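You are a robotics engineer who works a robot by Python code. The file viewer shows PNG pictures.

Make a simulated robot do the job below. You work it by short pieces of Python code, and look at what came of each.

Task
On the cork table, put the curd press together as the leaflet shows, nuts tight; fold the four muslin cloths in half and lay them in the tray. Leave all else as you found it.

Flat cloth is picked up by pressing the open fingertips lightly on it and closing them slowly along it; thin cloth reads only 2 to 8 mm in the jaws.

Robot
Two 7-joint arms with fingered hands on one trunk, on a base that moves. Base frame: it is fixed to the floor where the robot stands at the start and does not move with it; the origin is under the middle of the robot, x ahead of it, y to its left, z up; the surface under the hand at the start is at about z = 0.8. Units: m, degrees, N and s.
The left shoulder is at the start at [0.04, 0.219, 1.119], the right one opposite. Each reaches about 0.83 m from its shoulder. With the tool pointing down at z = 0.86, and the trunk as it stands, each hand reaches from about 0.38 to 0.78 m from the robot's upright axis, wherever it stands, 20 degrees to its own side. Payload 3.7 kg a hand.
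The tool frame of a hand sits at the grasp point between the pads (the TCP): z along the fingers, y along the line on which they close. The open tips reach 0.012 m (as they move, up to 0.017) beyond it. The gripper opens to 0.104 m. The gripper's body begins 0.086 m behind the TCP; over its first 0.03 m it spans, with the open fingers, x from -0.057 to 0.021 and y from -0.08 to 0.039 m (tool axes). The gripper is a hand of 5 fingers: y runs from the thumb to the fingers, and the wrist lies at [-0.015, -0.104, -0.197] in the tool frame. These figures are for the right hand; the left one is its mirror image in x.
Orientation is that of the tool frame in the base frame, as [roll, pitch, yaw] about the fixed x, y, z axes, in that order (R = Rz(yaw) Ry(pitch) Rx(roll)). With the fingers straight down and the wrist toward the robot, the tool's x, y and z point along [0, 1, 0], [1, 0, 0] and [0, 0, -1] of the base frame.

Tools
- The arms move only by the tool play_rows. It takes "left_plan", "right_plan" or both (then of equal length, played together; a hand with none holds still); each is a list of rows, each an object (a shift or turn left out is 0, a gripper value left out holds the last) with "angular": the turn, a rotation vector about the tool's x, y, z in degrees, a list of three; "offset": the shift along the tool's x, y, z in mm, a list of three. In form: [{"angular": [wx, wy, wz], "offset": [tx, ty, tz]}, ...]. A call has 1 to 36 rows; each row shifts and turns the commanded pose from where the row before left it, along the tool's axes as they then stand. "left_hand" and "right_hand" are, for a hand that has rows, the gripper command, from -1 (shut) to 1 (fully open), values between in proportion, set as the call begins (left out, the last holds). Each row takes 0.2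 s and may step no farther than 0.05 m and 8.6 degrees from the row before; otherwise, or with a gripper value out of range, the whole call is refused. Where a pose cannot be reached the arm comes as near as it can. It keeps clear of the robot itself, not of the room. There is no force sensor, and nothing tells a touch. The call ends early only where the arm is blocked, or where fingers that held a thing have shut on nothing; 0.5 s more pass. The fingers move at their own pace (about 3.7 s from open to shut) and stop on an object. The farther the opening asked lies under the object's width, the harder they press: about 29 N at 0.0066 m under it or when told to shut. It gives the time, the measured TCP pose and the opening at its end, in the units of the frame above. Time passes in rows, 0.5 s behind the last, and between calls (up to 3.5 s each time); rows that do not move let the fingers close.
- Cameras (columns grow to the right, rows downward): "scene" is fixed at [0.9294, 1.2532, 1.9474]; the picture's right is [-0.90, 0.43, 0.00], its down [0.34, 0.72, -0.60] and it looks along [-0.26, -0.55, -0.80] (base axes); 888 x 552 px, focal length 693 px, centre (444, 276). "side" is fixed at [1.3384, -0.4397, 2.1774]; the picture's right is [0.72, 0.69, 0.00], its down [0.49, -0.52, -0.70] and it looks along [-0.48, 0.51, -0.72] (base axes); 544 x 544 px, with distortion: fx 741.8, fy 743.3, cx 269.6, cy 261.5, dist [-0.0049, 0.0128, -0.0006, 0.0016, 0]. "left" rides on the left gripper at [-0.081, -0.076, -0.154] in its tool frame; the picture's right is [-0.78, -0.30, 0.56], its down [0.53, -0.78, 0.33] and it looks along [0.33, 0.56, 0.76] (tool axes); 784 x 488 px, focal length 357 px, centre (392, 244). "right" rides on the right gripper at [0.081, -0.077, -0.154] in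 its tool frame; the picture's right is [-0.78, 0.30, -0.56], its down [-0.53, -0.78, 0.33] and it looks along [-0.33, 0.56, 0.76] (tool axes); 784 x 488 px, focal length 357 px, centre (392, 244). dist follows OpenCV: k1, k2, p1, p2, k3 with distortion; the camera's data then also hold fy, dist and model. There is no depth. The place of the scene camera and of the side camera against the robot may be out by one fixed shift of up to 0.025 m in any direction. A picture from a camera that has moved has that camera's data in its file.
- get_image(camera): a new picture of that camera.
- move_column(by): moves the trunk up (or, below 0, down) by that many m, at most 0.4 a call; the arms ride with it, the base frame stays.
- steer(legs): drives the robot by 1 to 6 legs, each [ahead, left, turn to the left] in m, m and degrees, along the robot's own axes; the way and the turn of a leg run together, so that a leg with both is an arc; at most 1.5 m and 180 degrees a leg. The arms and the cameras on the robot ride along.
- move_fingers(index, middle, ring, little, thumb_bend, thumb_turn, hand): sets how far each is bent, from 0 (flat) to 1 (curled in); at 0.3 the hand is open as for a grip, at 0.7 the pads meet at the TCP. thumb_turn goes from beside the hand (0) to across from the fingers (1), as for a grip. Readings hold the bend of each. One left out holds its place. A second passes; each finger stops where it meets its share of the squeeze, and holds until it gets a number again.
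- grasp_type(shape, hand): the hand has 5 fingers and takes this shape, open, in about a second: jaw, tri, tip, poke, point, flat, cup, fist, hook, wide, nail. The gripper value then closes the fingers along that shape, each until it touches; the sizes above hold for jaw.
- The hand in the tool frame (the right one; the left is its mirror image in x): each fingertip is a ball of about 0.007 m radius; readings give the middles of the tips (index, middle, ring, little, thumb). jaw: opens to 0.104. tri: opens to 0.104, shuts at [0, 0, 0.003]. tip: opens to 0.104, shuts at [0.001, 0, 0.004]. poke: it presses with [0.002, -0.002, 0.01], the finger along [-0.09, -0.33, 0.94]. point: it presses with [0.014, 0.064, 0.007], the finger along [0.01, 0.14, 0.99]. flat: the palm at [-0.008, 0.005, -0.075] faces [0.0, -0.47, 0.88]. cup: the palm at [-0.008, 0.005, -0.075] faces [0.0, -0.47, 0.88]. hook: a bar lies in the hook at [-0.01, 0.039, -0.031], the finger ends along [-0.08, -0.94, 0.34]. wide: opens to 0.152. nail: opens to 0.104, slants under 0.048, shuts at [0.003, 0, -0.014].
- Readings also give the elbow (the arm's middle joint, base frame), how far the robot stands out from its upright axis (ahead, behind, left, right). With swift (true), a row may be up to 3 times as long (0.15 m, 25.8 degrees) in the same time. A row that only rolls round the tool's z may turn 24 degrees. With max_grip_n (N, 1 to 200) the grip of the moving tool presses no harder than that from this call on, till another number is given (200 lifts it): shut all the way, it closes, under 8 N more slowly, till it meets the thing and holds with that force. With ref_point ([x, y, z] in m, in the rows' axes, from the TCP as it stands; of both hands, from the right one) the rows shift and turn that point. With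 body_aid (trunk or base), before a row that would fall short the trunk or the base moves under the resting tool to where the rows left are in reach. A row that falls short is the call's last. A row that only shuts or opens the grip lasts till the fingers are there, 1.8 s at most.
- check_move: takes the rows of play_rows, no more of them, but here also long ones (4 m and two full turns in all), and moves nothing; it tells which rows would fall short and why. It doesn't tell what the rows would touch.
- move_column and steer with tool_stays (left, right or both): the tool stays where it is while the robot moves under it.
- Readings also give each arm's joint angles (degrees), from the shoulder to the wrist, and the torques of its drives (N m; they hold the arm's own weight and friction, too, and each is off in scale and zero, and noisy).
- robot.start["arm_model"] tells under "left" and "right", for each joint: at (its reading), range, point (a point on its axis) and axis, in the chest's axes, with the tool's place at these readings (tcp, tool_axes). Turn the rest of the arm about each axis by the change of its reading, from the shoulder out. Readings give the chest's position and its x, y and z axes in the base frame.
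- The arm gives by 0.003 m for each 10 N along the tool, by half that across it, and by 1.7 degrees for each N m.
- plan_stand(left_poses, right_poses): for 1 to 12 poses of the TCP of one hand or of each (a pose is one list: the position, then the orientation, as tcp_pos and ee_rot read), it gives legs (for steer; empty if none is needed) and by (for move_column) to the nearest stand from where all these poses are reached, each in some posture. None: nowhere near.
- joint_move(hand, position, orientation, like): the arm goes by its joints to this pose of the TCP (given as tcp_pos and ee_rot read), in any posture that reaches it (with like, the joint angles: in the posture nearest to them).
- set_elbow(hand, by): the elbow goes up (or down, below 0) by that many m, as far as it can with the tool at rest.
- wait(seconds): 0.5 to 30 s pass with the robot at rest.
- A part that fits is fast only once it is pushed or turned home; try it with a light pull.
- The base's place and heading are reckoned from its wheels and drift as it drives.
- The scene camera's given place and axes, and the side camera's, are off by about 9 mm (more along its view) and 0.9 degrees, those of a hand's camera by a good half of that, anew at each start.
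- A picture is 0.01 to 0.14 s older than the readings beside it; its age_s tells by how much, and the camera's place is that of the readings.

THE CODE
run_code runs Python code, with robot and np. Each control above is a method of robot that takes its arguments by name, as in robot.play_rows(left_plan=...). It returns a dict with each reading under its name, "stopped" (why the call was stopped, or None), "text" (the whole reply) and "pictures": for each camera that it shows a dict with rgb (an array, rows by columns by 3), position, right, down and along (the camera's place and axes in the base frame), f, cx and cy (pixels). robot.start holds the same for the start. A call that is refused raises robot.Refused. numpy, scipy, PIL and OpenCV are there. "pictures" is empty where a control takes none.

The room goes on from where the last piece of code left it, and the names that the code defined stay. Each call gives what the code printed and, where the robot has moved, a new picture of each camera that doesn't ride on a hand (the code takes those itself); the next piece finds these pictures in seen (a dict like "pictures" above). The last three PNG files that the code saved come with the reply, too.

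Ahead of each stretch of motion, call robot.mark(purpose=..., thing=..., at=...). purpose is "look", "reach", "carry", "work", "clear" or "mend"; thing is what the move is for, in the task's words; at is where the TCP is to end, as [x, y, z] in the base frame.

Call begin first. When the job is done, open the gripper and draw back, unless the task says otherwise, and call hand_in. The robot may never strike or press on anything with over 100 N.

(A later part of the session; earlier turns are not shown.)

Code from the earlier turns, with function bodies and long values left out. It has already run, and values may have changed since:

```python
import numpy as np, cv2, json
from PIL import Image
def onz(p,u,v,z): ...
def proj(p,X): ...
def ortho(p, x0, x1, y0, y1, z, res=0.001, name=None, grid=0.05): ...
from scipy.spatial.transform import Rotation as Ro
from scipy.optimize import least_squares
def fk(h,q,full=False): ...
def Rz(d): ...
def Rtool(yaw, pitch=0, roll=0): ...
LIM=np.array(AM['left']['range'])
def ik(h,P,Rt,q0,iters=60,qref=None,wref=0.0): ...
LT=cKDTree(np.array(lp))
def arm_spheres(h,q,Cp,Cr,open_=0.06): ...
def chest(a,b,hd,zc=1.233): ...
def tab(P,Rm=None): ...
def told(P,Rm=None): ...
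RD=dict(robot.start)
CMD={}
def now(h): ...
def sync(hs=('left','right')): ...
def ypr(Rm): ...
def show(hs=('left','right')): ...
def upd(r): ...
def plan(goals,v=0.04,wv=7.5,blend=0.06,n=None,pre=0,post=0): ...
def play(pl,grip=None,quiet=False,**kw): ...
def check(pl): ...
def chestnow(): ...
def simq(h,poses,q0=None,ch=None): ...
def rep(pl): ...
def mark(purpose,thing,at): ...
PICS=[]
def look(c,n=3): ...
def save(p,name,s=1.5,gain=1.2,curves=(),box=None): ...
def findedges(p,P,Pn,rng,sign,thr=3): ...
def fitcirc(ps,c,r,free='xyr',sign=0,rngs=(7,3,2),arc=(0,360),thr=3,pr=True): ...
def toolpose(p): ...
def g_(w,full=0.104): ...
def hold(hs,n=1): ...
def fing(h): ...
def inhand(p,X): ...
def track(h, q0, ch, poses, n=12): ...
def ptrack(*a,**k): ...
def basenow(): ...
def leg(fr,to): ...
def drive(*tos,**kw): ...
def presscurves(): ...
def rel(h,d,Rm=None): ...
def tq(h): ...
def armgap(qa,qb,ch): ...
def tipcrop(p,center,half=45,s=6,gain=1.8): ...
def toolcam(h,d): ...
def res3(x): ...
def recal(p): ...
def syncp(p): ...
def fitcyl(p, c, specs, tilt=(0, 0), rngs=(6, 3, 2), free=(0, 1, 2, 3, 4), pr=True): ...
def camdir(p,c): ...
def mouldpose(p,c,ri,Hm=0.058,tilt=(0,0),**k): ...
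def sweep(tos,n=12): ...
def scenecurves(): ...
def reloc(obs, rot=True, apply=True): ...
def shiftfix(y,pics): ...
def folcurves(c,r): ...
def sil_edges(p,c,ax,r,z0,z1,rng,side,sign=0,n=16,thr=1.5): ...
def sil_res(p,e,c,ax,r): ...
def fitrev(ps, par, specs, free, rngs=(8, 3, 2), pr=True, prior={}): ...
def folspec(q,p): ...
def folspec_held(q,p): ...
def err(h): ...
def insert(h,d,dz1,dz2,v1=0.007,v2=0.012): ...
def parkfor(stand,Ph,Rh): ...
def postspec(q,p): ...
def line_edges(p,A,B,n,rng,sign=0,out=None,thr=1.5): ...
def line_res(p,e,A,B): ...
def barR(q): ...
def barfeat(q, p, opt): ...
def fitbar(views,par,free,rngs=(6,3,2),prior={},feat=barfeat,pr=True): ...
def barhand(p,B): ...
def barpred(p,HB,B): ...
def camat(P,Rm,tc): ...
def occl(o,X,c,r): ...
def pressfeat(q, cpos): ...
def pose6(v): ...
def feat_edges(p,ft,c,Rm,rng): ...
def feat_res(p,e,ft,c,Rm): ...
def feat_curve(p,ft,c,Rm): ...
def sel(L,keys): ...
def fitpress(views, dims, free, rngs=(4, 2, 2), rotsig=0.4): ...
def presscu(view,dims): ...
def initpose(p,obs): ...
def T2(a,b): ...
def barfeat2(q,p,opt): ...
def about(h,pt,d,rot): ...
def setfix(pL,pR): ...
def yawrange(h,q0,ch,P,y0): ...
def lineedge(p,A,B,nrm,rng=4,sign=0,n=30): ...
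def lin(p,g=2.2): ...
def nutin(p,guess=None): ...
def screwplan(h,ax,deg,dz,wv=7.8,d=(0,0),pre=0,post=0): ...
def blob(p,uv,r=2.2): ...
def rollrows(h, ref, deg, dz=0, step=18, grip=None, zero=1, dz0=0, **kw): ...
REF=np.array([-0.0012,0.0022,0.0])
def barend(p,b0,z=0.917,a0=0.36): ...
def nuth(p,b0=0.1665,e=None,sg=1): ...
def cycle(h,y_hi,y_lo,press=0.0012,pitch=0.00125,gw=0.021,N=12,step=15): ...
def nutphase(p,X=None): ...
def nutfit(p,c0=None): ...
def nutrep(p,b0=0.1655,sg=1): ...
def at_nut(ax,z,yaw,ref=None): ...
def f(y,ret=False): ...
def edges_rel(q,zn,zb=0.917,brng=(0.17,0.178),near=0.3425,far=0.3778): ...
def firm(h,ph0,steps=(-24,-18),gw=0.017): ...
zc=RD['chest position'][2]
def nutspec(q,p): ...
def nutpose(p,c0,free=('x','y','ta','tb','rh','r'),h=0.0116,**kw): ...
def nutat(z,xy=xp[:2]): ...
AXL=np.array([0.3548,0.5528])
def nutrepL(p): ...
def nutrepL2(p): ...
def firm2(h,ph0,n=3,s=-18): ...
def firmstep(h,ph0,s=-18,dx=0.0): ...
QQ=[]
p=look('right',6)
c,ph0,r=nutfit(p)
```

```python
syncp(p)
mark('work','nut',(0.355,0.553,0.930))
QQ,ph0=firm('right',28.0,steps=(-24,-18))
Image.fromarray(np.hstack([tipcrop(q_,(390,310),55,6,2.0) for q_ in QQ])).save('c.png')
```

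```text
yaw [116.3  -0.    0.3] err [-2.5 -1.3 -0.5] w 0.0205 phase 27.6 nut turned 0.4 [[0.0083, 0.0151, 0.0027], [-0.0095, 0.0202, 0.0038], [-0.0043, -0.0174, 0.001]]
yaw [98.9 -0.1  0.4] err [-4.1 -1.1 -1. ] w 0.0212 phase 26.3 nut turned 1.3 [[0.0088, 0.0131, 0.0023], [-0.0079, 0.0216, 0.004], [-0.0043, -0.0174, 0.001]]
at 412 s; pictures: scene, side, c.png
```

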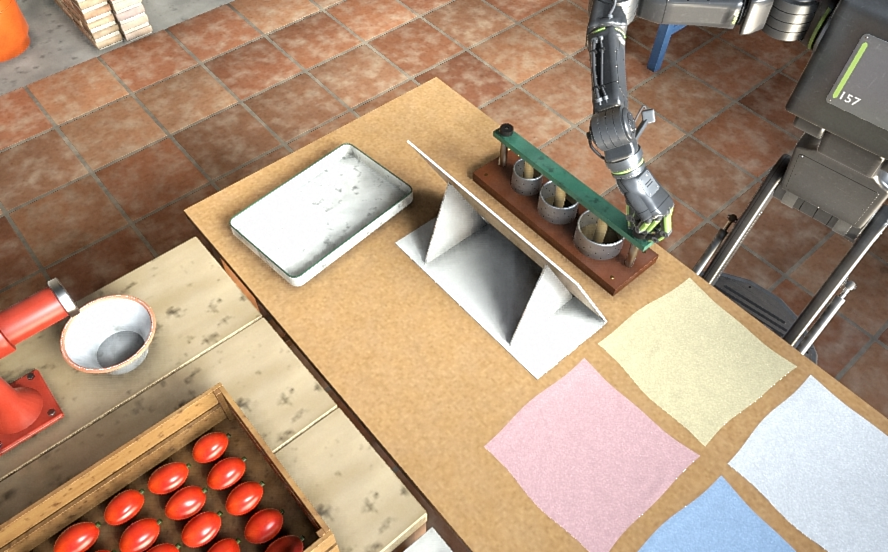

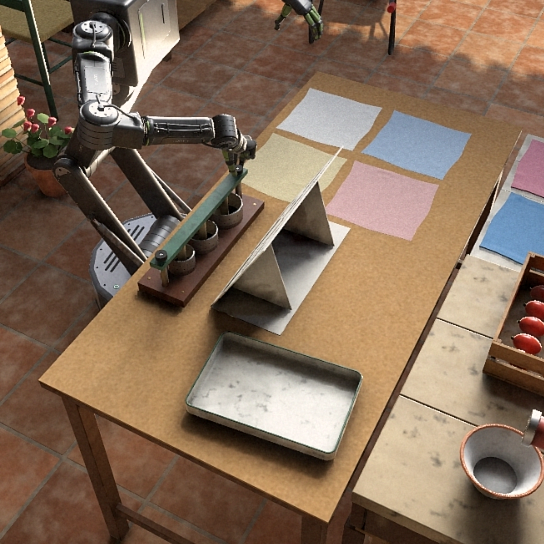

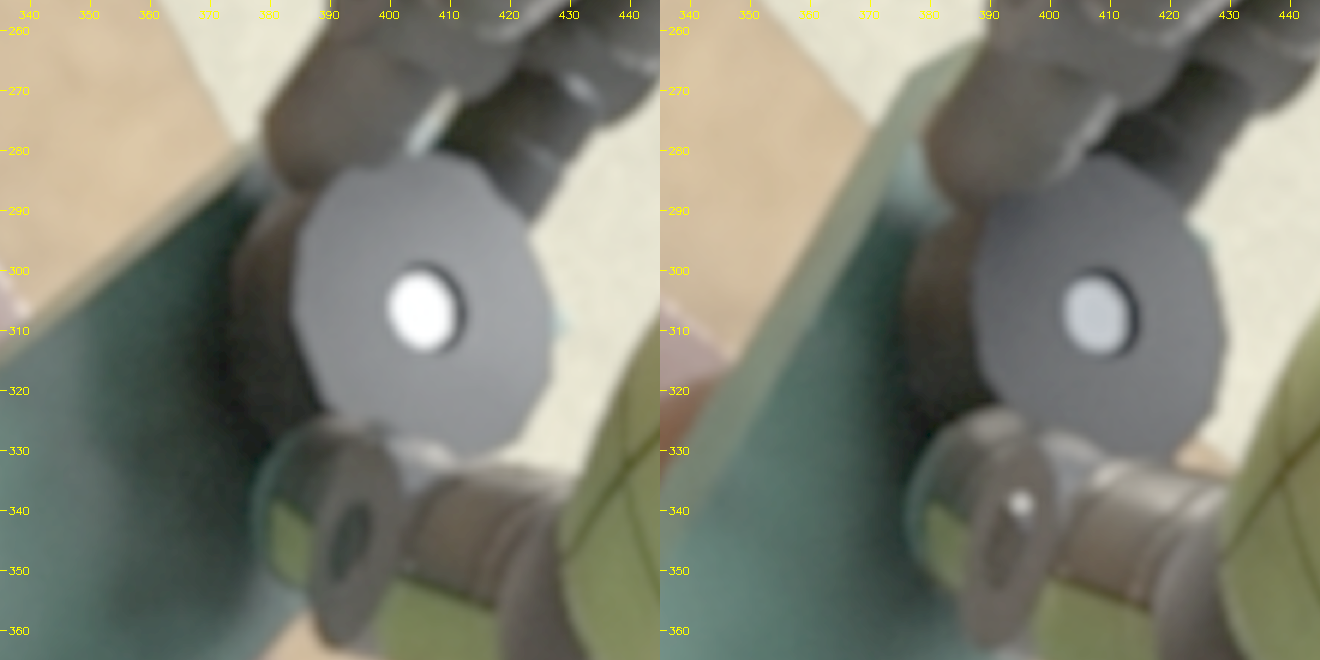

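```python
pS=look('scene',8);pD=look('side',8);pL=look('left',4)
a=ortho(pS,0.22,0.92,0.58,1.28,0.801,0.001); b=ortho(pD,0.22,0.92,0.58,1.28,0.801,0.001)
Image.fromarray(np.hstack([a,b])).save('o.png')
a=ortho(pS,0.52,1.0,-0.16,0.24,0.835,0.0006); b=ortho(pD,0.52,1.0,-0.16,0.24,0.835,0.0006)
Image.fromarray(np.hstack([a,b])).save('o2.png')
save(pL,'l.png',1.5)
print(LIM)
```

```text
[[ -66.  170.]
 [ -23.  147.]
 [-147.  147.]
 [   2.  144.]
 [-164.  164.]
 [-115.  115.]
 [-172.  172.]]
at 412 s; pictures: o.png, o2.png, l.png
```

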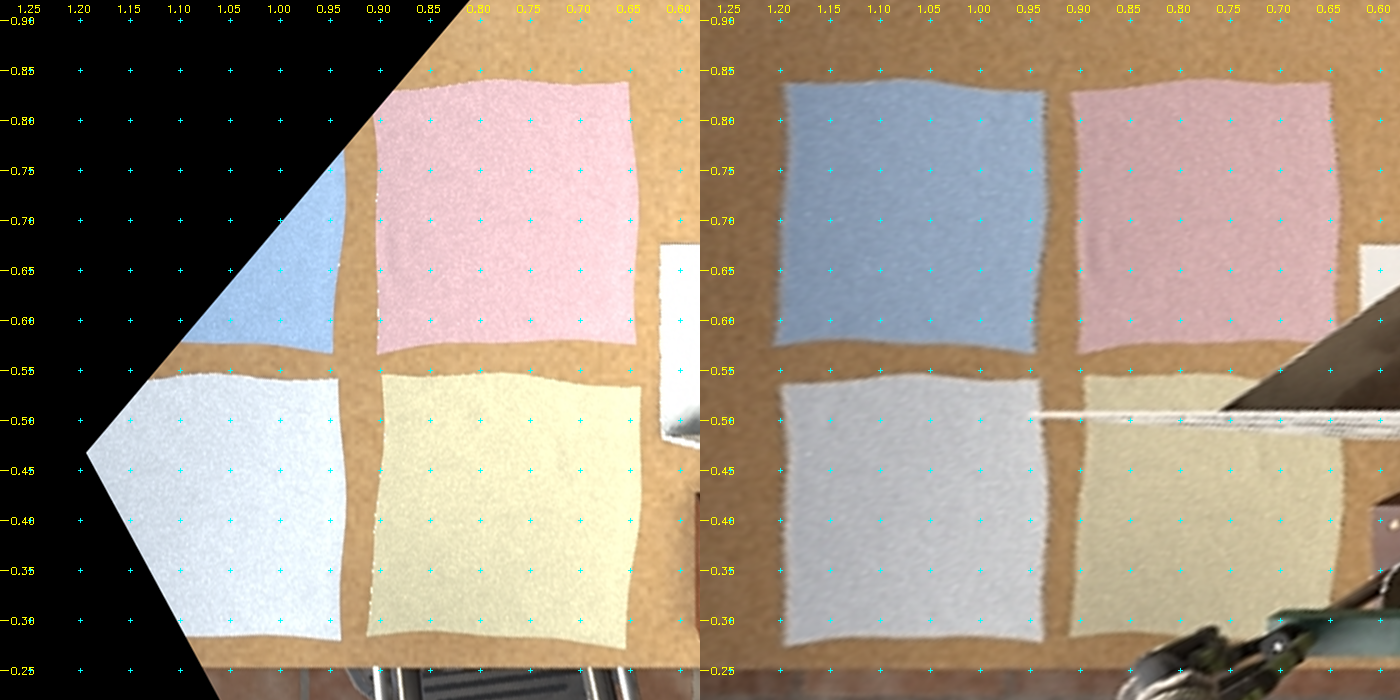

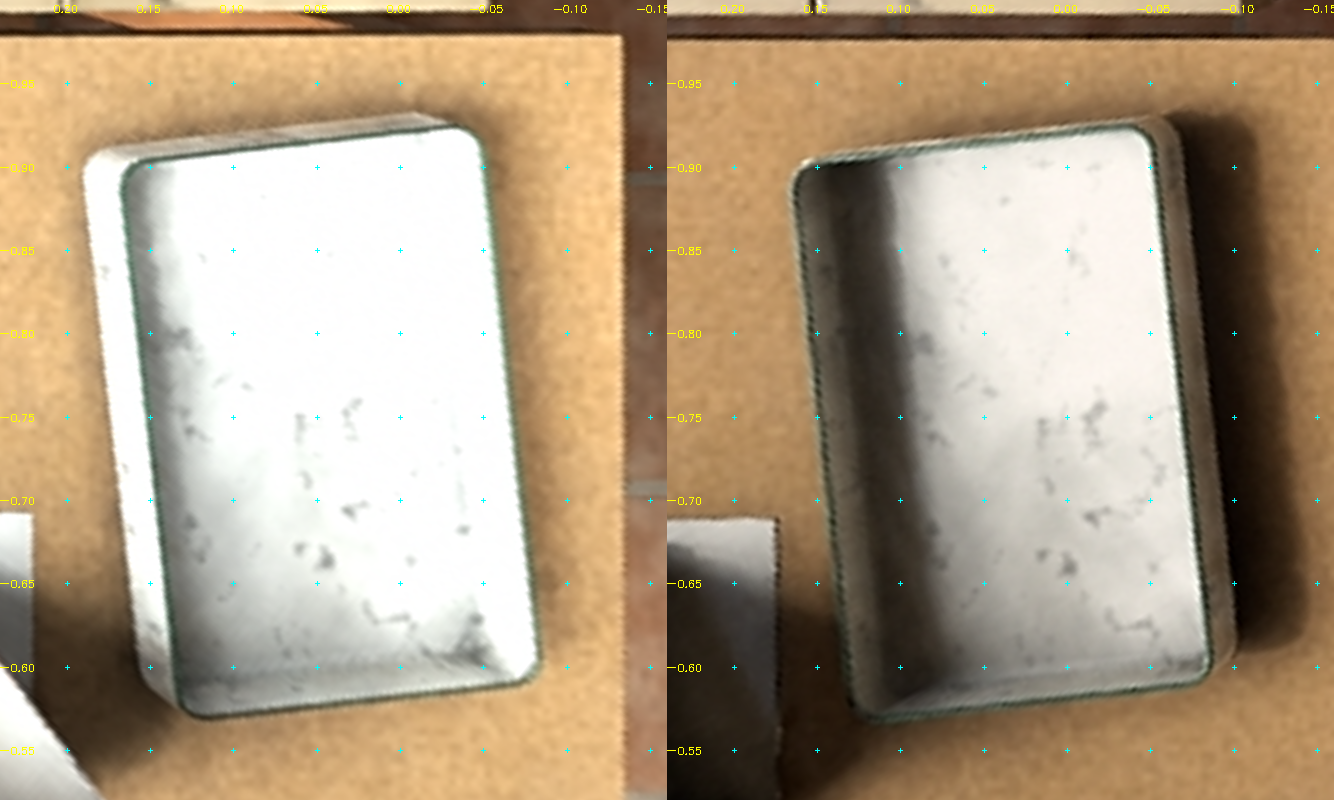

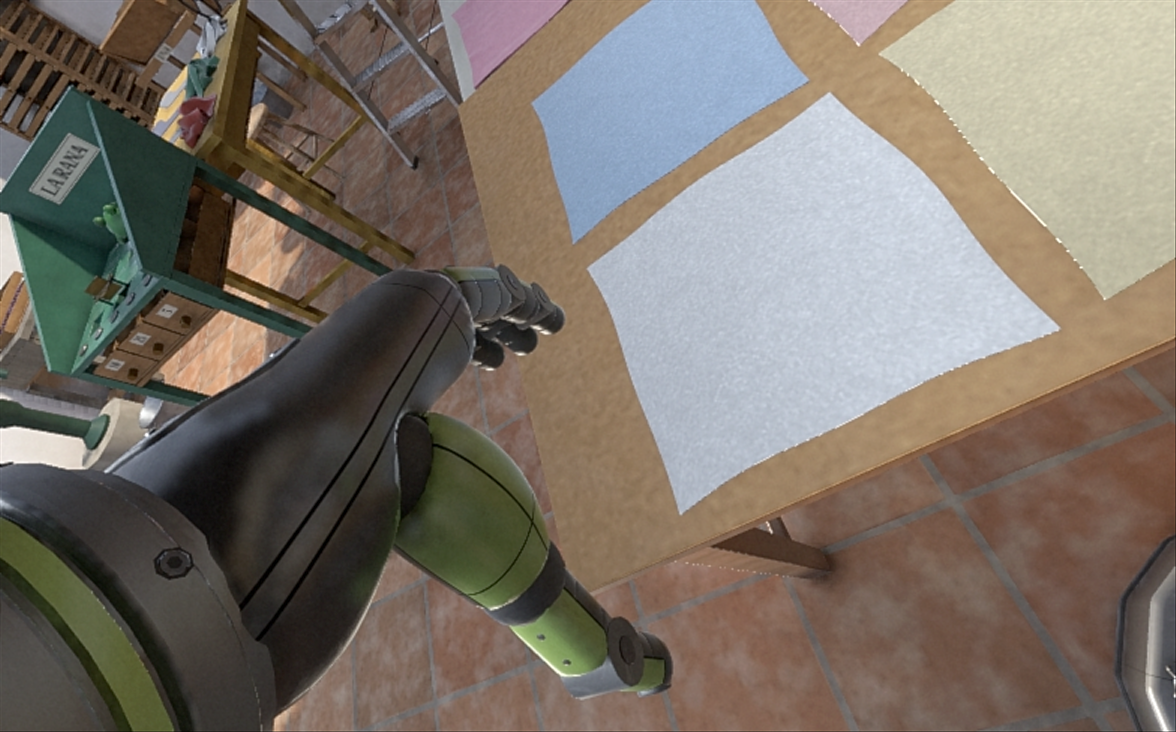

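```python
CL={'yellow':dict(nr=(0.271,0.655),nl=(0.284,0.912),fl=(0.546,0.897),fr=(0.533,0.640),mr=(0.402,0.639),ml=(0.415,0.902)),
 'white':dict(nr=(0.280,0.939),nl=(0.274,1.195),fl=(0.537,1.200),fr=(0.542,0.942),mr=(0.411,0.934),ml=(0.4055,1.197)),
 'pink':dict(nr=(0.575,0.645),nl=(0.566,0.903),fl=(0.830,0.908),fr=(0.838,0.652),mr=(0.7065,0.642),ml=(0.698,0.904)),
 'blue':dict(nr=(0.567,0.946),nl=(0.574,1.206),fl=(0.838,1.196),fr=(0.830,0.936),mr=(0.6985,0.934),ml=(0.706,1.195))}
TRAY=np.array([0.747,0.042]); TYAW=96.2
HANDS=('left','right'); SG={'left':1,'right':-1}
def pair(c,yaw,z,half=0.112,pitch=0,roll=0,out=0):
    u=Rz(yaw)@[0,1,0]
    return {h:(np.r_[c[:2],z]+SG[h]*half*u,Rtool(yaw,pitch,roll-SG[h]*out)) for h in HANDS}
def clothpose(k):
    m=np.array(CL[k]['ml'])-CL[k]['mr']; return (np.array(CL[k]['ml'])+CL[k]['mr'])/2,np.degrees(np.arctan2(-m[0],m[1]))
print('roll sign: wrist offset for roll +10',(Rtool(0,0,10)@[0,0,-0.2]).round(3))
def seq(*prs): return {h:[p_[h] for p_ in prs] for h in HANDS}
c,yw=clothpose('yellow'); print(c,yw)
H1=pair(c,yw,0.965);H2=pair(c,yw,0.86);H3=pair(c,yw,0.81)
pl=plan({'right':[rel('right',[0,0,0.04]),H1['right'],H2['right']],'left':[(np.array([0.36,0.96,0.99]),Rtool(0)),H2['left']]},blend=0.03); rep(pl)
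qe={h:simq(h,pl[h])[-1][0] for h in HANDS}; ch=chestnow()
for h in HANDS:
    print(h); qq=ptrack(h,qe[h],ch,[H3[h],pair(c,yw,0.96)[h],pair((0.36,0.77),7.5,1.10)[h]])
    ch2=chest(0.80,-0.47,TYAW,zc); v=Rz(TYAW)[:2,0]
    ptrack(h,qq,ch2,[pair(TRAY+0.07*v,TYAW,0.93)[h],pair(TRAY-0.04*v,TYAW,0.825,pitch=20)[h]])
print(armgap(qe['right'],qe['left'],ch))
```

```text
roll sign: wrist offset for roll +10 [ 0.    -0.035  0.197]
[0.4085 0.7705] -2.8298075928871453
right 19 rows; max ik err 0.0002 min leaflet clr 0.039 q end [  76.   33. -106.  107.   33.  -75.  101.] elbow end [0.26 0.37 1.15] min margin 24
left 19 rows; max ik err 0.1628 min leaflet clr 0.305 q end [-66. 147.  38. 103.  34. -38. 110.] elbow end [0.15 1.12 1.33] min margin 0
every row is in reach
left fingertips at the last pose, as now bent (base frame): [[0.225, 0.962, 0.864], [0.222, 0.979, 0.862], [0.219, 0.996, 0.866], [0.211, 1.009, 0.885], [0.092, 0.937, 0.865]]
right fingertips at the last pose, as now bent (base frame): [[0.221, 0.745, 0.857], [0.232, 0.731, 0.855], [0.211, 0.708, 0.924], [0.214, 0.697, 0.929], [0.195, 0.726, 0.857]]
left
    q [-66. 147.  34. 101.  24. -38. 121.] err 0.227 margin 0 j 1 clr 0.337 elb [0.15 1.12 1.32]
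    q [-66. 147.  48. 106.  55. -43.  88.] err 0.211 margin 0 j 1 clr 0.286 elb [0.15 1.12 1.33]
    q [-51. 144.  58. 122.  75. -63.  89.] err 0.034 margin 0 j 1 clr 0.274 elb [0.1  1.13 1.39]
    q [-66. 147.  47.  93.  57. -43.  93.] err 0.143 margin 0 j 2 clr 0.046 elb [ 0.39 -0.22  1.33]
    q [-66. 147.  30. 122.   3. -83. 148.] err 0.283 margin 0 j 1 clr 0.056 elb [ 0.39 -0.22  1.33]
right
    q [  71.   31. -108.  101.   27.  -71.  103.] err 0.0 margin 38 j 4 clr 0.014 elb [0.26 0.38 1.13]
    q [  86.   36. -100.  114.   45.  -83.   96.] err 0.0 margin 30 j 4 clr 0.021 elb [0.27 0.36 1.21]
    q [101.  40. -89. 121.  65. -87.  82.] err 0.0 margin 23 j 4 clr 0.096 elb [0.25 0.34 1.28]
    q [ 83.  31. -99.  89.  48. -62.  73.] err 0.0 margin 24 j 4 clr 0.193 elb [ 1.13 -0.11  1.19]
    q [  62.   36. -109.  110.   -7.  -74.  107.] err 0.0 margin 34 j 4 clr 0.204 elb [ 1.16 -0.16  1.1 ]
0.11381433027057955
at 412 s; pictures: scene, side
```

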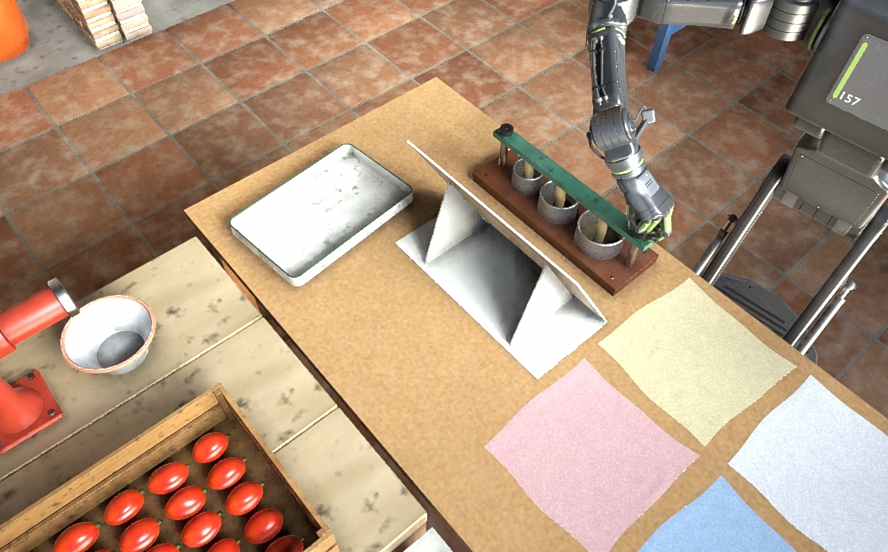

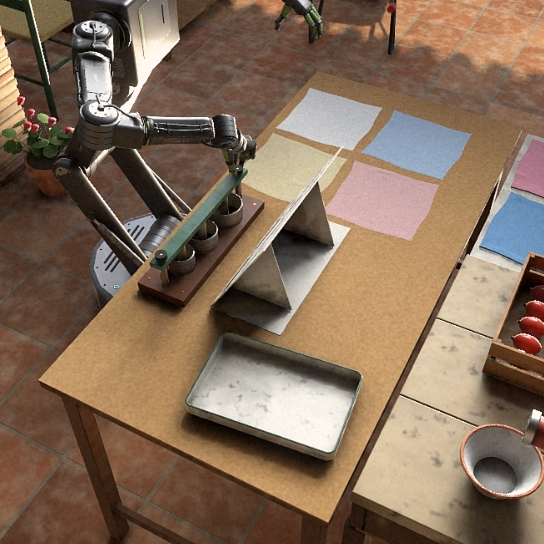

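```python
Cp,Cr=chestnow(); HL_=pair(c,yw,0.87)['left']
qL,e=ik('left',Cr.T@(HL_[0]-Cp),Cr.T@HL_[1],np.array([70,35,-90,110,33,-80,95.]),80); print(qL.round(),e,(Cp+Cr@fk('left',qL,True)[2][3]).round(2))
q0L=np.array(RD['left_joint angles'])
for s in np.linspace(0,1,9):
    qq=q0L+(qL-q0L)*s; p_,r_,pts,_=fk('left',qq,True); print(round(s,2),(Cp+Cr@p_).round(3),ypr(Cr@r_).round(),(Cp+Cr@pts[3]).round(2))
print('left'); qq=ptrack('left',qL,ch,[H3['left'],pair(c,yw,0.96)['left'],pair((0.36,0.77),7.5,1.10)['left']])
ptrack('left',qq,ch2,[pair(TRAY+0.07*v,TYAW,0.93)['left'],pair(TRAY-0.04*v,TYAW,0.825,pitch=20)['left']])
# right arm near the press at the yellow pinch
qr=track('right',qe['right'],ch,[H3['right']])[0][0]; cs,rs=arm_spheres('right',qr,Cp,Cr,0.04)
def pressgap(cs,rs):
    bar=np.linalg.norm(np.maximum(np.abs(cs-[0.355,0.37,0.918])-[0.018,0.207,0.014],0),axis=1)-rs
    base=np.linalg.norm(np.maximum(np.abs(cs-[0.355,0.37,0.8125])-[0.067,0.208,0.0125],0),axis=1)-rs
    return bar.min().round(3),cs[bar.argmin()].round(3),base.min().round(3)
print(pressgap(cs,rs)); d_=LT.query(cs)[0]-rs; print(d_.min(),cs[d_.argmin()],rs[d_.argmin()])
```

```text
[ 71.  37. -96. 100.  37. -58.  69.] 2.9451928131161932e-05 [0.14 1.13 1.14]
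0.0 [0.236 1.142 1.021] [3. 0. 0.] [-0.12  1.21  1.36]
0.12 [0.242 1.15  0.989] [ 9.  0. -5.] [-0.13  1.23  1.3 ]
0.25 [0.255 1.139 0.953] [ 12.  -1. -10.] [-0.12  1.24  1.25]
0.38 [0.275 1.111 0.918] [ 13.  -3. -13.] [-0.09  1.24  1.2 ]
0.5 [0.3   1.07  0.889] [ 12.  -5. -15.] [-0.06  1.24  1.16]
0.62 [0.328 1.021 0.869] [  9.  -6. -15.] [-0.01  1.22  1.14]
0.75 [0.357 0.971 0.86 ] [  6.  -6. -12.] [0.04 1.2  1.12]
0.88 [0.385 0.923 0.86 ] [ 2. -4. -7.] [0.1  1.17 1.13]
1.0 [0.414 0.882 0.87 ] [-3.  0. -0.] [0.14 1.13 1.14]
left
    q [ 65.  34. -97.  92.  30. -53.  72.] err 0.0 margin 45 j 4 clr 0.241 elb [0.14 1.12 1.11]
    q [ 81.  39. -92. 106.  48. -66.  65.] err 0.0 margin 38 j 4 clr 0.242 elb [0.15 1.14 1.19]
    q [ 96.  42. -82. 122.  63. -90.  78.] err 0.0 margin 22 j 4 clr 0.261 elb [0.14 1.15 1.26]
    q [ 79.  31. -93.  89.  46. -65.  70.] err 0.0 margin 24 j 4 clr 0.034 elb [ 0.41 -0.2   1.17]
    q [  57.   37. -103.  110.   -8.  -74.  103.] err 0.0 margin 34 j 4 clr 0.044 elb [ 0.38 -0.26  1.08]
(np.float64(0.029), array([0.357, 0.646, 0.928]), np.float64(0.029))
0.03315681064021675 [0.44151457 0.62868759 0.81000442] 0.011
at 412 s; pictures: none, as the robot has not moved
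```

```python
H2=pair(c,yw,0.895)
pl=plan({'right':[rel('right',[0,0,0.04]),((0.39,0.63,0.965),Rtool(45)),H2['right']]},blend=0.03,pre=2,wv=8); rep(pl)
mark('clear','nut',H2['right'][0]); play(pl,grip={'right':g_(0.06)},max_grip_n=12)
mark('reach','muslin cloth',H2['left'][0])
upd(robot.grasp_type(shape='tri',hand='left'))
def eul(Rm): return [float(x) for x in Ro.from_matrix(Rm).as_euler('xyz',degrees=True)]
Pt,Rt_=told(*H2['left'])
r=upd(robot.joint_move(hand='left',position=[float(x) for x in Pt],orientation=eul(Rt_),like=[74,38,-94,103,40,-60,68]))
sync(['left']); show()
pR=look('right',5);pL=look('left',5);syncp(pR);syncp(pL)
def outline(k,z=0.801): return np.vstack([np.linspace(np.r_[CL[k][a],z],np.r_[CL[k][b],z],12) for a,b in (('nr','nl'),('nl','fl'),('fl','fr'),('fr','nr'))])
save(pR,'r.png',1.5,curves=[outline('yellow')]);save(pL,'l.png',1.5,curves=[outline('yellow')])
```

```text
right 18 rows; max ik err 0.0002 min leaflet clr 0.056 q end [  78.   34. -102.  110.   36.  -79.   98.] elbow end [0.26 0.37 1.17] min margin 27
every row is in reach
right fingertips at the last pose, as now bent (base frame): [[0.221, 0.745, 0.892], [0.233, 0.731, 0.89], [0.211, 0.709, 0.959], [0.214, 0.697, 0.964], [0.195, 0.726, 0.892]]
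right [0.4029 0.6585 0.8944] [-2.8  0.1 -0.1] err mm [-0.1 -0.2 -0.6] w 0.0594 q [74.9, 35.4, -98.5, 111.1, 34.2, -80.4, 96.0] elb [0.258 0.363 1.156]
base [-0.089  0.706] 7.5 chest z 1.2291 t 416.5
left [0.4141 0.882  0.8952] [-2.8 -0.   0.1] err mm [0. 0. 0.] w 0.095 q [71.2, 37.5, -91.0, 102.8, 38.2, -63.3, 67.1] elb [0.143 1.138 1.144]
right [0.4031 0.6581 0.894 ] [-2.8  0.  -0.1] err mm [ 0.1 -0.6 -1. ] w 0.0594 q [74.9, 35.4, -98.6, 111.3, 34.1, -80.6, 96.1] elb [0.258 0.364 1.156]
base [-0.089  0.706] 7.5 chest z 1.229 t 421.3
at 425 s; pictures: scene, side, r.png, l.png
```

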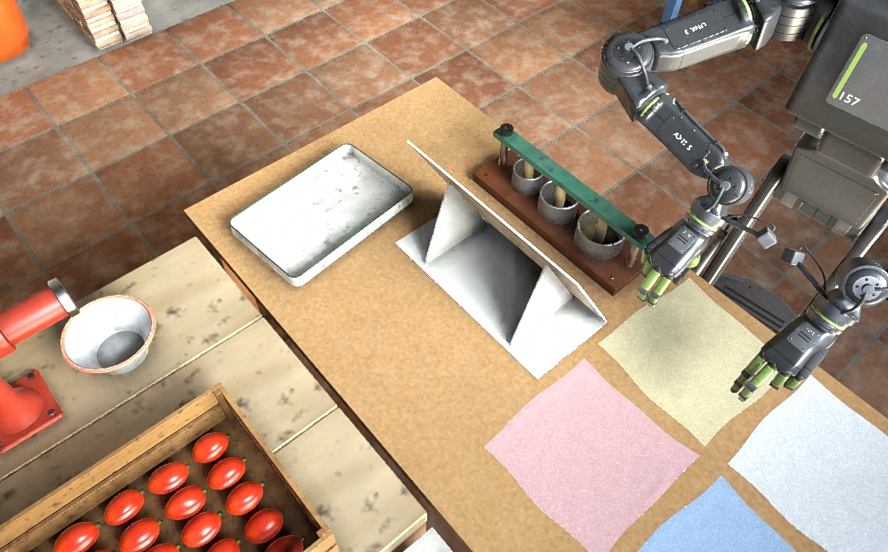

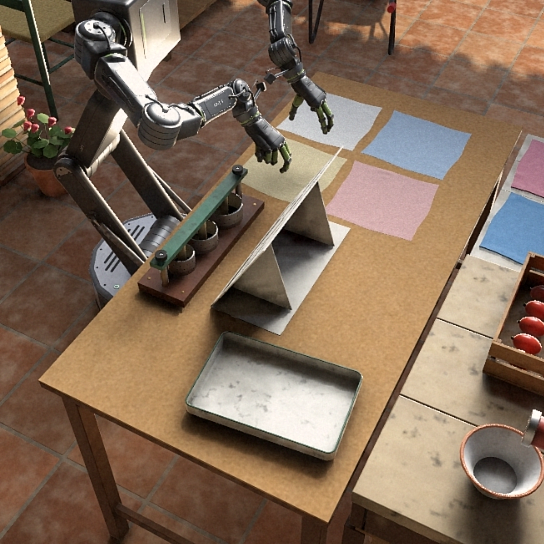

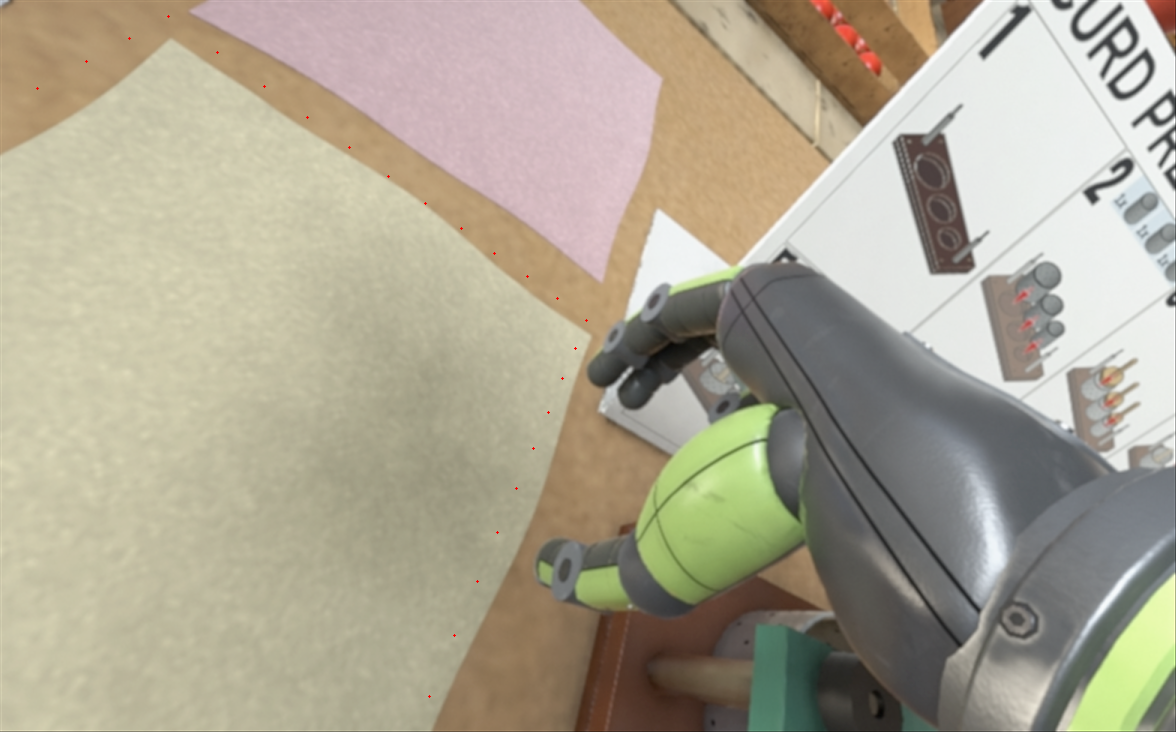

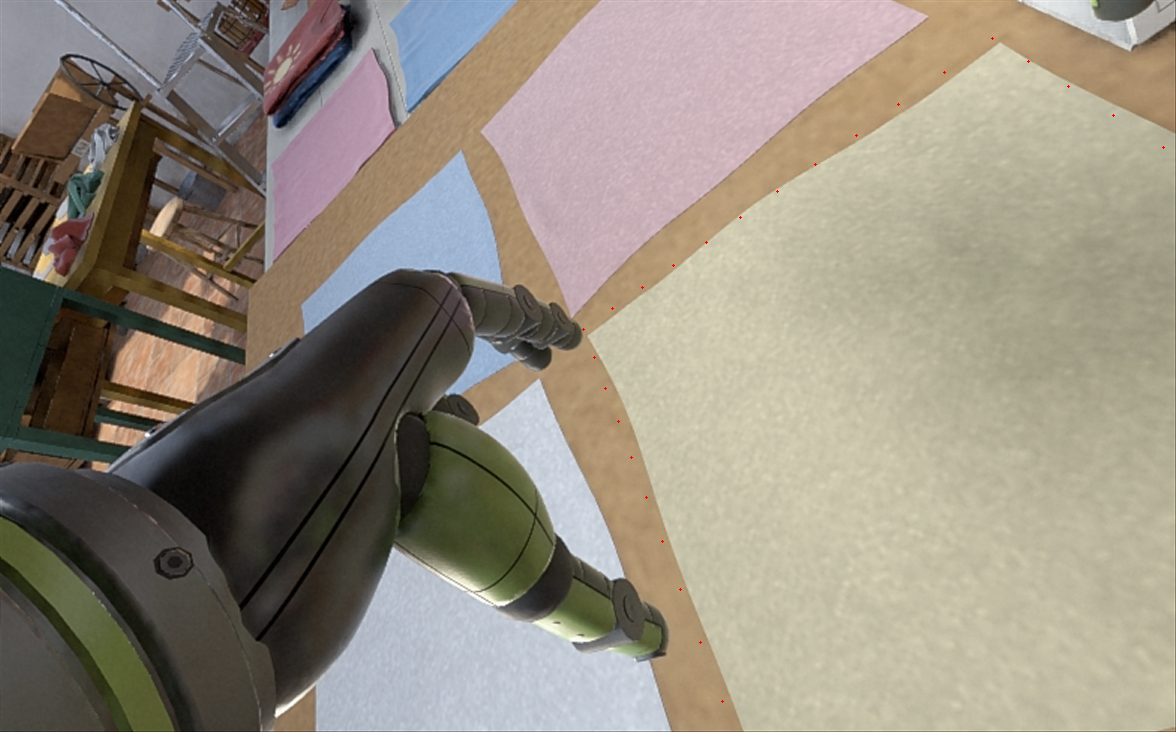

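```python
pS_cl=[q for q in PICS if q['cam']=='scene'][-1]; pD_cl=[q for q in PICS if q['cam']=='side'][-1]
ZC=0.8012
def model(k,p):
    out=[]
    for a,b in (('nr','nl'),('nl','fl'),('fl','fr'),('fr','nr')):
        A,B=np.r_[CL[k][a],ZC],np.r_[CL[k][b],ZC]; s=np.linspace(0.03,0.97,48); P=A+(B-A)*s[:,None]; t=(B-A)/np.linalg.norm(B-A); n=np.array([-t[1],t[0],0])
        px=np.linalg.norm(proj(p,P[24]+n*0.012)-proj(p,P[24])); e,ok=findedges(p,P,P+n*0.001,max(3,px),0,2.5)
        X=np.array([onz(p,u,v,ZC) for u,v in e]); ss=(X-A)@t/np.linalg.norm(B-A); dd=(X-A)@n
        if ok.sum()<10: out.append(None); continue
        Bf=lambda s_: np.stack([np.ones_like(s_),s_]+[np.sin(np.pi*j*s_) for j in (1,2,3,4)],1)
        k_=least_squares(lambda y: np.r_[(Bf(ss[ok])@y-dd[ok]*1000),y*0.05],np.zeros(6),loss='cauchy',f_scale=0.7).x/1000
        s2=np.linspace(0,1,41); out.append(A+(B-A)*s2[:,None]+n*(Bf(s2)@k_)[:,None])
    return out
MODEL={k:model(k,pS_cl if k in('yellow','pink') else pD_cl) for k in CL}
def clothoff(k,p,near,rad=0.2):
    d=np.zeros(3); ed=MODEL[k]
    for rng in (16,8,4):
        Ps=[];Ns=[]
        for e in ed:
            t=np.gradient(e,axis=0); t/=np.linalg.norm(t,axis=1,keepdims=True); Ps.append(e[2:-2]);Ns.append(np.c_[-t[:,1],t[:,0],0*t[:,0]][2:-2])
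        Ps=np.vstack(Ps);Ns=np.vstack(Ns); m=np.linalg.norm(Ps[:,:2]-near[:2],axis=1)<rad; Ps,Ns=Ps[m],Ns[m]
        e,ok=findedges(p,Ps+d,Ps+d+Ns*0.001,rng,0,3); X=np.array([onz(p,u,v,ZC) for u,v in e[ok]]); r=((X-Ps[ok])*Ns[ok]).sum(1)*1000
        s_=least_squares(lambda y: Ns[ok][:,:2]@y-r,d[:2]*1000,loss='cauchy',f_scale=0.8); d=np.r_[s_.x/1000,0]
    inl=abs(s_.fun)<1.5; print(k,p['cam'],'offset mm',(d[:2]*1000).round(1),'inliers a/b',(inl&(abs(Ns[ok][:,0])>0.7)).sum(),(inl&(abs(Ns[ok][:,1])>0.7)).sum(),'of',ok.sum()); return d
def pinchpts(k,inset=0.021):
    e=MODEL[k]; nr,fr=(e[0][0]+e[3][-1])/2,(e[2][-1]+e[3][0])/2; nl,fl=(e[0][-1]+e[1][0])/2,(e[1][-1]+e[2][0])/2
    o={}
    for h,side,i in (('right',e[3],3),('left',e[1],37)):
        mid=(e[0][i]+e[2][40-i])/2; o[h]=np.array([mid[0],side[17:24,1].min()-inset if h=='left' else side[17:24,1].max()+inset,0])
    return o
dR=clothoff('yellow',pR,now('right')[0]);dL=clothoff('yellow',pL,now('left')[0])
print(onz(pR,393.3,222.7,ZC).round(4),onz(pL,393.3,223.3,ZC).round(4),[e[0].round(4) for e in MODEL['yellow']])
for k in CL: print(k,pinchpts(k))
a=ortho(pD_cl,0.22,0.92,0.58,1.28,0.801,0.001)
for k in CL:
    for e in MODEL[k]:
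        for X in e: cv2.circle(a,(int((1.28-X[1])*1000),int((0.92-X[0])*1000)),1,(255,0,0),-1)
Image.fromarray(a).save('o.png')
save(pR,'r.png',1.2,curves=[np.vstack(MODEL['yellow'])+dR]);save(pL,'l.png',1.2,curves=[np.vstack(MODEL['yellow'])+dL])
```

```text
yellow right offset mm [-9.3 -6.5] inliers a/b 23 31 of 54
yellow left offset mm [-6.  -2.9] inliers a/b 24 32 of 57
[0.5246 0.6345 0.8012] [0.5383 0.8946 0.8012] [array([0.2707, 0.655 , 0.8012]), array([0.2841, 0.9142, 0.8012]), array([0.547 , 0.8969, 0.8012]), array([0.533 , 0.6395, 0.8012])]
yellow {'right': array([0.40416806, 0.6645483 , 0.        ]), 'left': array([0.41582532, 0.88065961, 0.        ])}
white {'right': array([0.41071713, 0.95430585, 0.        ]), 'left': array([0.40710241, 1.17402516, 0.        ])}
pink {'right': array([0.70740136, 0.66377104, 0.        ]), 'left': array([0.70054321, 0.88322108, 0.        ])}
blue {'right': array([0.69928649, 0.95751681, 0.        ]), 'left': array([0.70705062, 1.17569773, 0.        ])}
at 425 s; pictures: o.png, r.png, l.png
```

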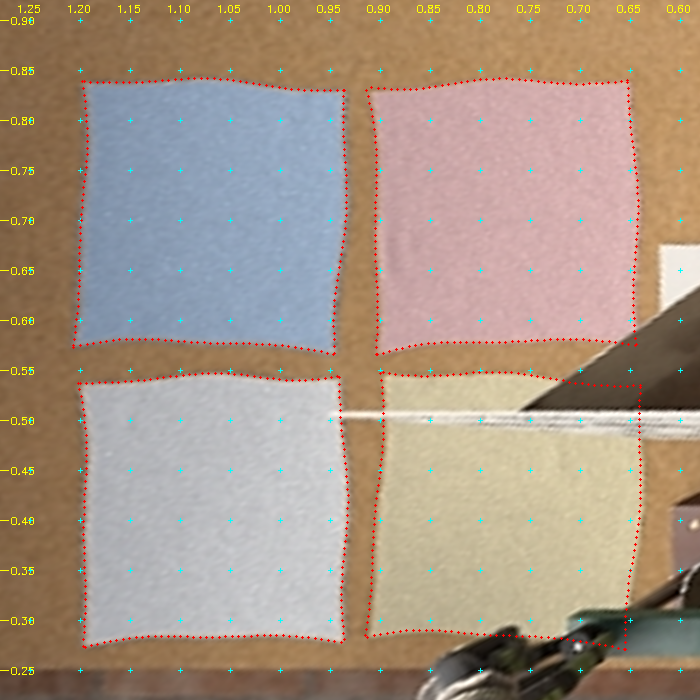

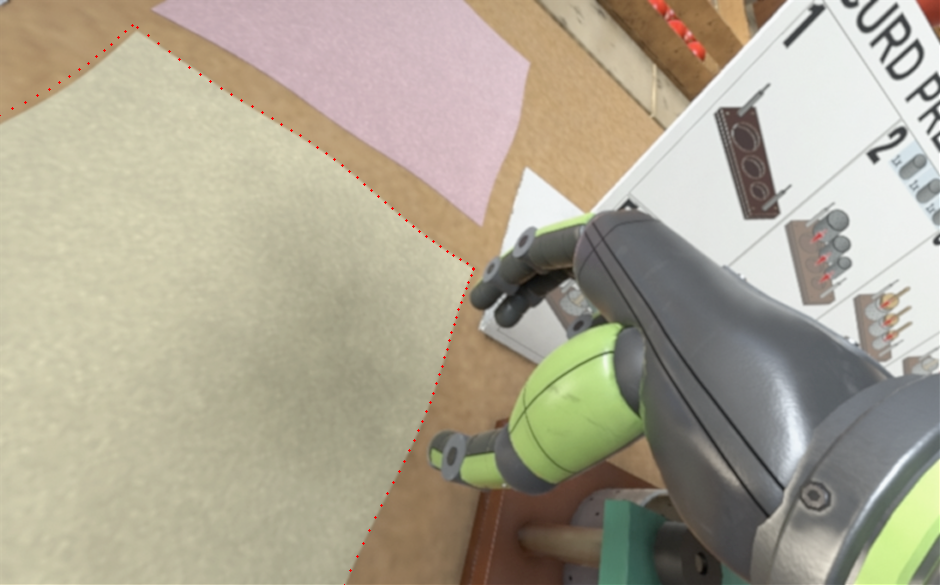

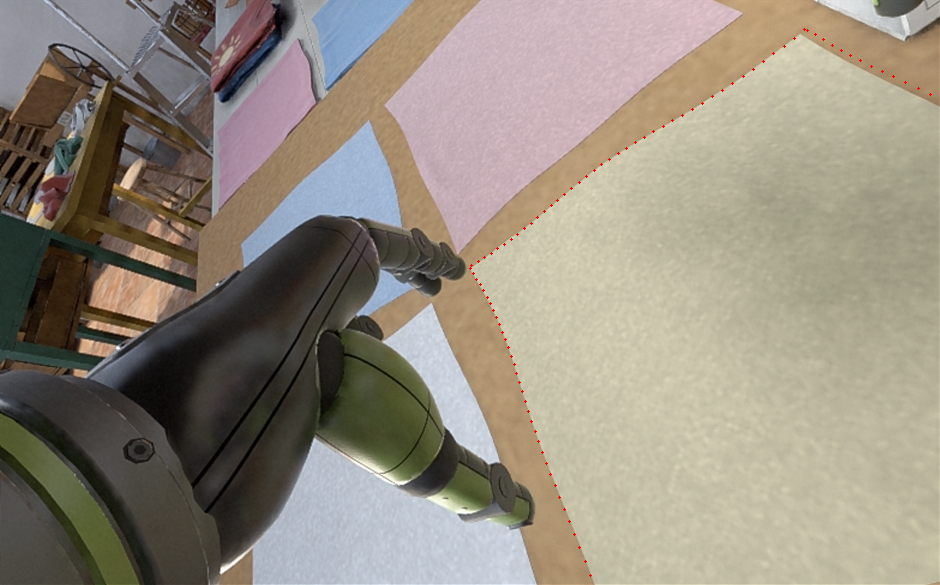

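```python
pp=pinchpts('yellow',0.019); OFF={'right':np.array([-0.0068,-0.0068,0]),'left':np.array([-0.004,-0.0025,0])}
PG={h:pp[h]+OFF[h] for h in HANDS}; Rc=Rtool(yw)
pl=plan({h:[(PG[h]+[0,0,0.84],Rc),(PG[h]+[0,0,0.8105],Rc)] for h in HANDS},v=0.016,blend=0.01); print(len(pl['left']),check(pl)[:120])
mark('reach','muslin cloth',PG['right']+[0,0,0.81]); T0={h:tq(h) for h in HANDS}
play(pl,grip={'left':g_(0.06),'right':g_(0.06)})
for h in HANDS: print(h,(tq(h)-T0[h]).round(1)); fing(h)
pR=look('right',4);pL=look('left',4)
Image.fromarray(np.hstack([tipcrop(pL,(392,310),110,3,1.4),tipcrop(pR,(392,310),110,3,1.4)])).save('c.png')
```

```text
8 every row is in reach
left fingertips at the last pose, as now bent (base frame): [[0.216, 0.953, 0.807], [0.214, 0.971,
left [0.4118 0.88   0.8114] [-2.9 -0.1 -0.1] err mm [ 0.  -0.1  0.9] w 0.0594 q [62.0, 34.2, -92.7, 94.0, 28.9, -55.4, 69.4] elb [0.136 1.122 1.1  ]
right [0.3976 0.6552 0.8106] [-3.   0.1 -0.2] err mm [ 0.2 -0.6  0.1] w 0.0598 q [67.0, 32.6, -103.9, 103.2, 24.5, -73.6, 101.1] elb [0.25  0.376 1.116]
base [-0.089  0.706] 7.5 chest z 1.2287 t 429.2
left [-2.9  0.2 -1.5  0.1  0.2  0.  -0. ]
0.0594 [0.47, 0.47, 0.95, 0.96, 0.48, 1.0] [[-0.0092, 0.0363, 0.0034], [0.0094, 0.0365, 0.0026], [0.0253, -0.0077, -0.0547], [0.0361, -0.0081, -0.0617], [-0.0001, -0.038, 0.0031]]
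right [-2.2  0.4 -1.2  1.5  0.3  0.   0. ]
0.0598 [0.47, 0.47, 0.95, 0.96, 0.47, 1.0] [[0.0079, 0.0372, 0.0044], [-0.0087, 0.0369, 0.0045], [-0.025, -0.0064, -0.0561], [-0.0374, -0.0077, -0.0614], [0.0002, -0.038, 0.0027]]
at 429 s; pictures: scene, side, c.png
```

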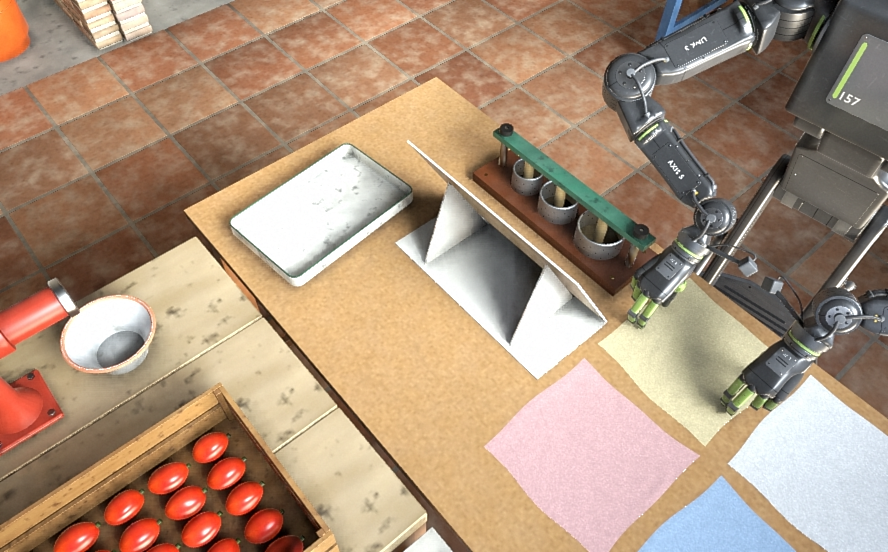

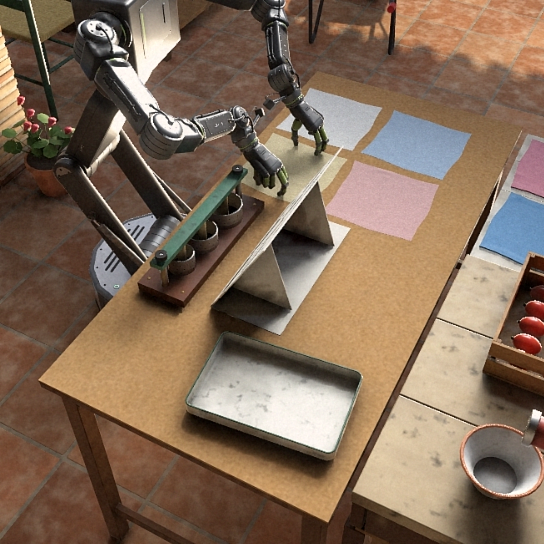

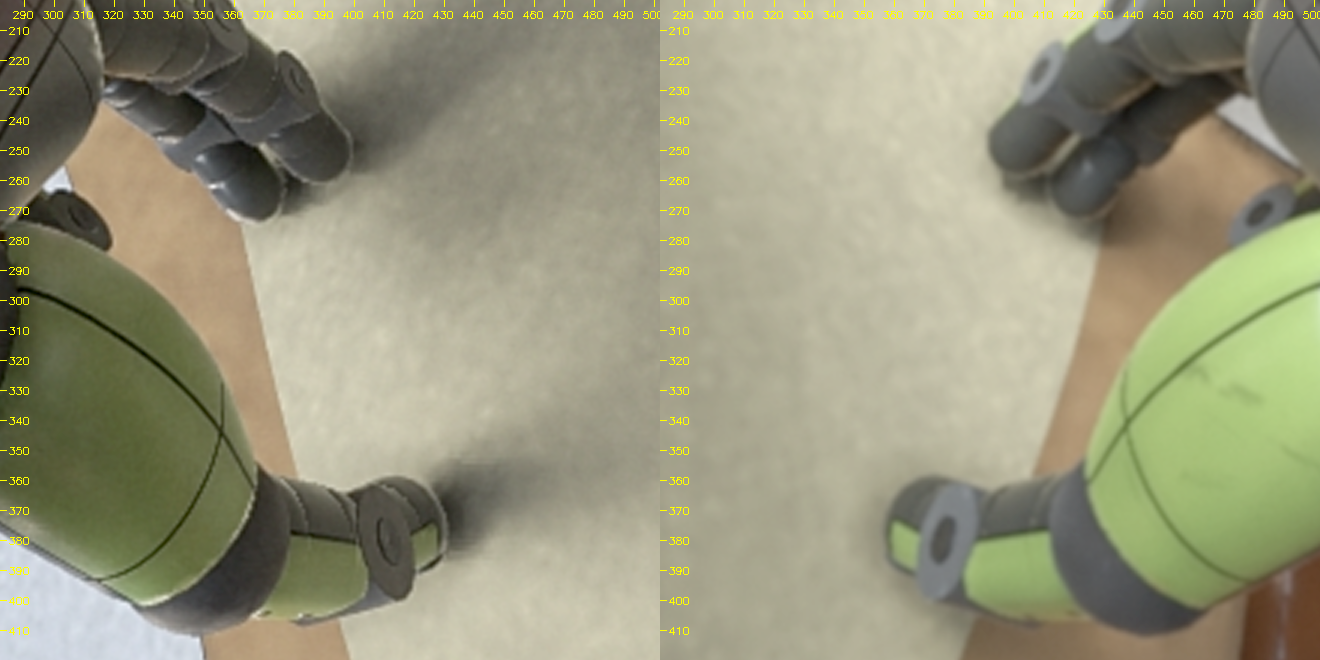

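```python
mark('work','muslin cloth',PG['right']+[0,0,0.809]); T0={h:tq(h) for h in HANDS}
play(plan({'left':[rel('left',[0,0,-0.0015])],'right':[rel('right',[0,0,-0.002])]}),quiet=True)
for h in HANDS: print(h,err(h).round(1),(tq(h)-T0[h]).round(1))
play(hold(HANDS,12),grip={'left':-1,'right':-1},max_grip_n=7)
for h in HANDS: print(h,(tq(h)-T0[h]).round(1)); fing(h)
pR=look('right',4);pL=look('left',4)
save(pR,'r.png',1.3);save(pL,'l.png',1.3)
```

```text
left [0.4 0.6 2.5] [-1.8 -0.2 -0.7 -0.2  0.3 -0.1  0. ]
right [-0.5 -0.5  1. ] [ 0.  -1.  -0.4 -0.6  0.3  0.2 -0.1]
clock: 433.8
left_tcp_pos: [0.1593, 0.9493, 0.8113]
left_ee_rot: [179.8, 0.2, 103.2]
left_grip_width: 0.0079
left_shape: tri
left_bend: [0.7, 0.63, 0.95, 0.96, 0.69, 1.0]
left_fingertips: [[-0.0088, 0.0067, 0.004], [0.0093, 0.0174, 0.0039], [0.0253, -0.0077, -0.0547], [0.0361, -0.0081, -0.0617], [0.0, -0.0086, 0.0024]]
left_joint angles: [61.8, 34.2, -92.5, 93.9, 28.5, -55.3, 69.6]
left_joint torques: [13.25, 0.41, 6.05, 2.54, -0.33, 0.13, -0.04]
left_elbow: [-0.1738, 1.1059, 1.0989]
right_tcp_pos: [0.2066, 0.7286, 0.8094]
right_ee_rot: [179.7, 0.3, 102.9]
right_grip_width: 0.0248
right_shape:
STOPPED stopped in row 3 (left hand): the held thing left the tool; the commanded pose is now the measured one
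left [0.4134 0.88   0.8113] [-2.7  0.2 -0.2] err mm [0. 0. 0.] w 0.0079 q [61.8, 34.2, -92.5, 93.9, 28.5, -55.3, 69.6] elb [0.136 1.122 1.099]
right [0.3982 0.6548 0.8094] [-3.   0.3 -0.3] err mm [0. 0. 0.] w 0.0248 q [66.9, 32.6, -103.9, 103.2, 24.2, -73.6, 101.0] elb [0.249 0.375 1.116]
base [-0.089  0.706] 7.5 chest z 1.2286 t 433.8
left [ 0.8 -0.4  0.2  0.2 -0.1 -0.1 -0. ]
0.0079 [0.7, 0.63, 0.95, 0.96, 0.69, 1.0] [[-0.0088, 0.0067, 0.004], [0.0093, 0.0174, 0.0039], [0.0253, -0.0077, -0.0547], [0.0361, -0.0081, -0.0617], [0.0, -0.0086, 0.0024]]
right [ 0.5  0.1  0.2 -0.4  0.1 -0.  -0.1]
0.0248 [0.64, 0.54, 1.0, 1.0, 0.65, 1.0] [[0.0084, 0.0158, 0.0025], [-0.0082, 0.0291, 0.0032], [-0.025, -0.0056, -0.0638], [-0.0376, -0.0064, -0.0698], [0.0008, -0.0069, 0.0017]]
at 435 s; pictures: scene, side, r.png, l.png
```

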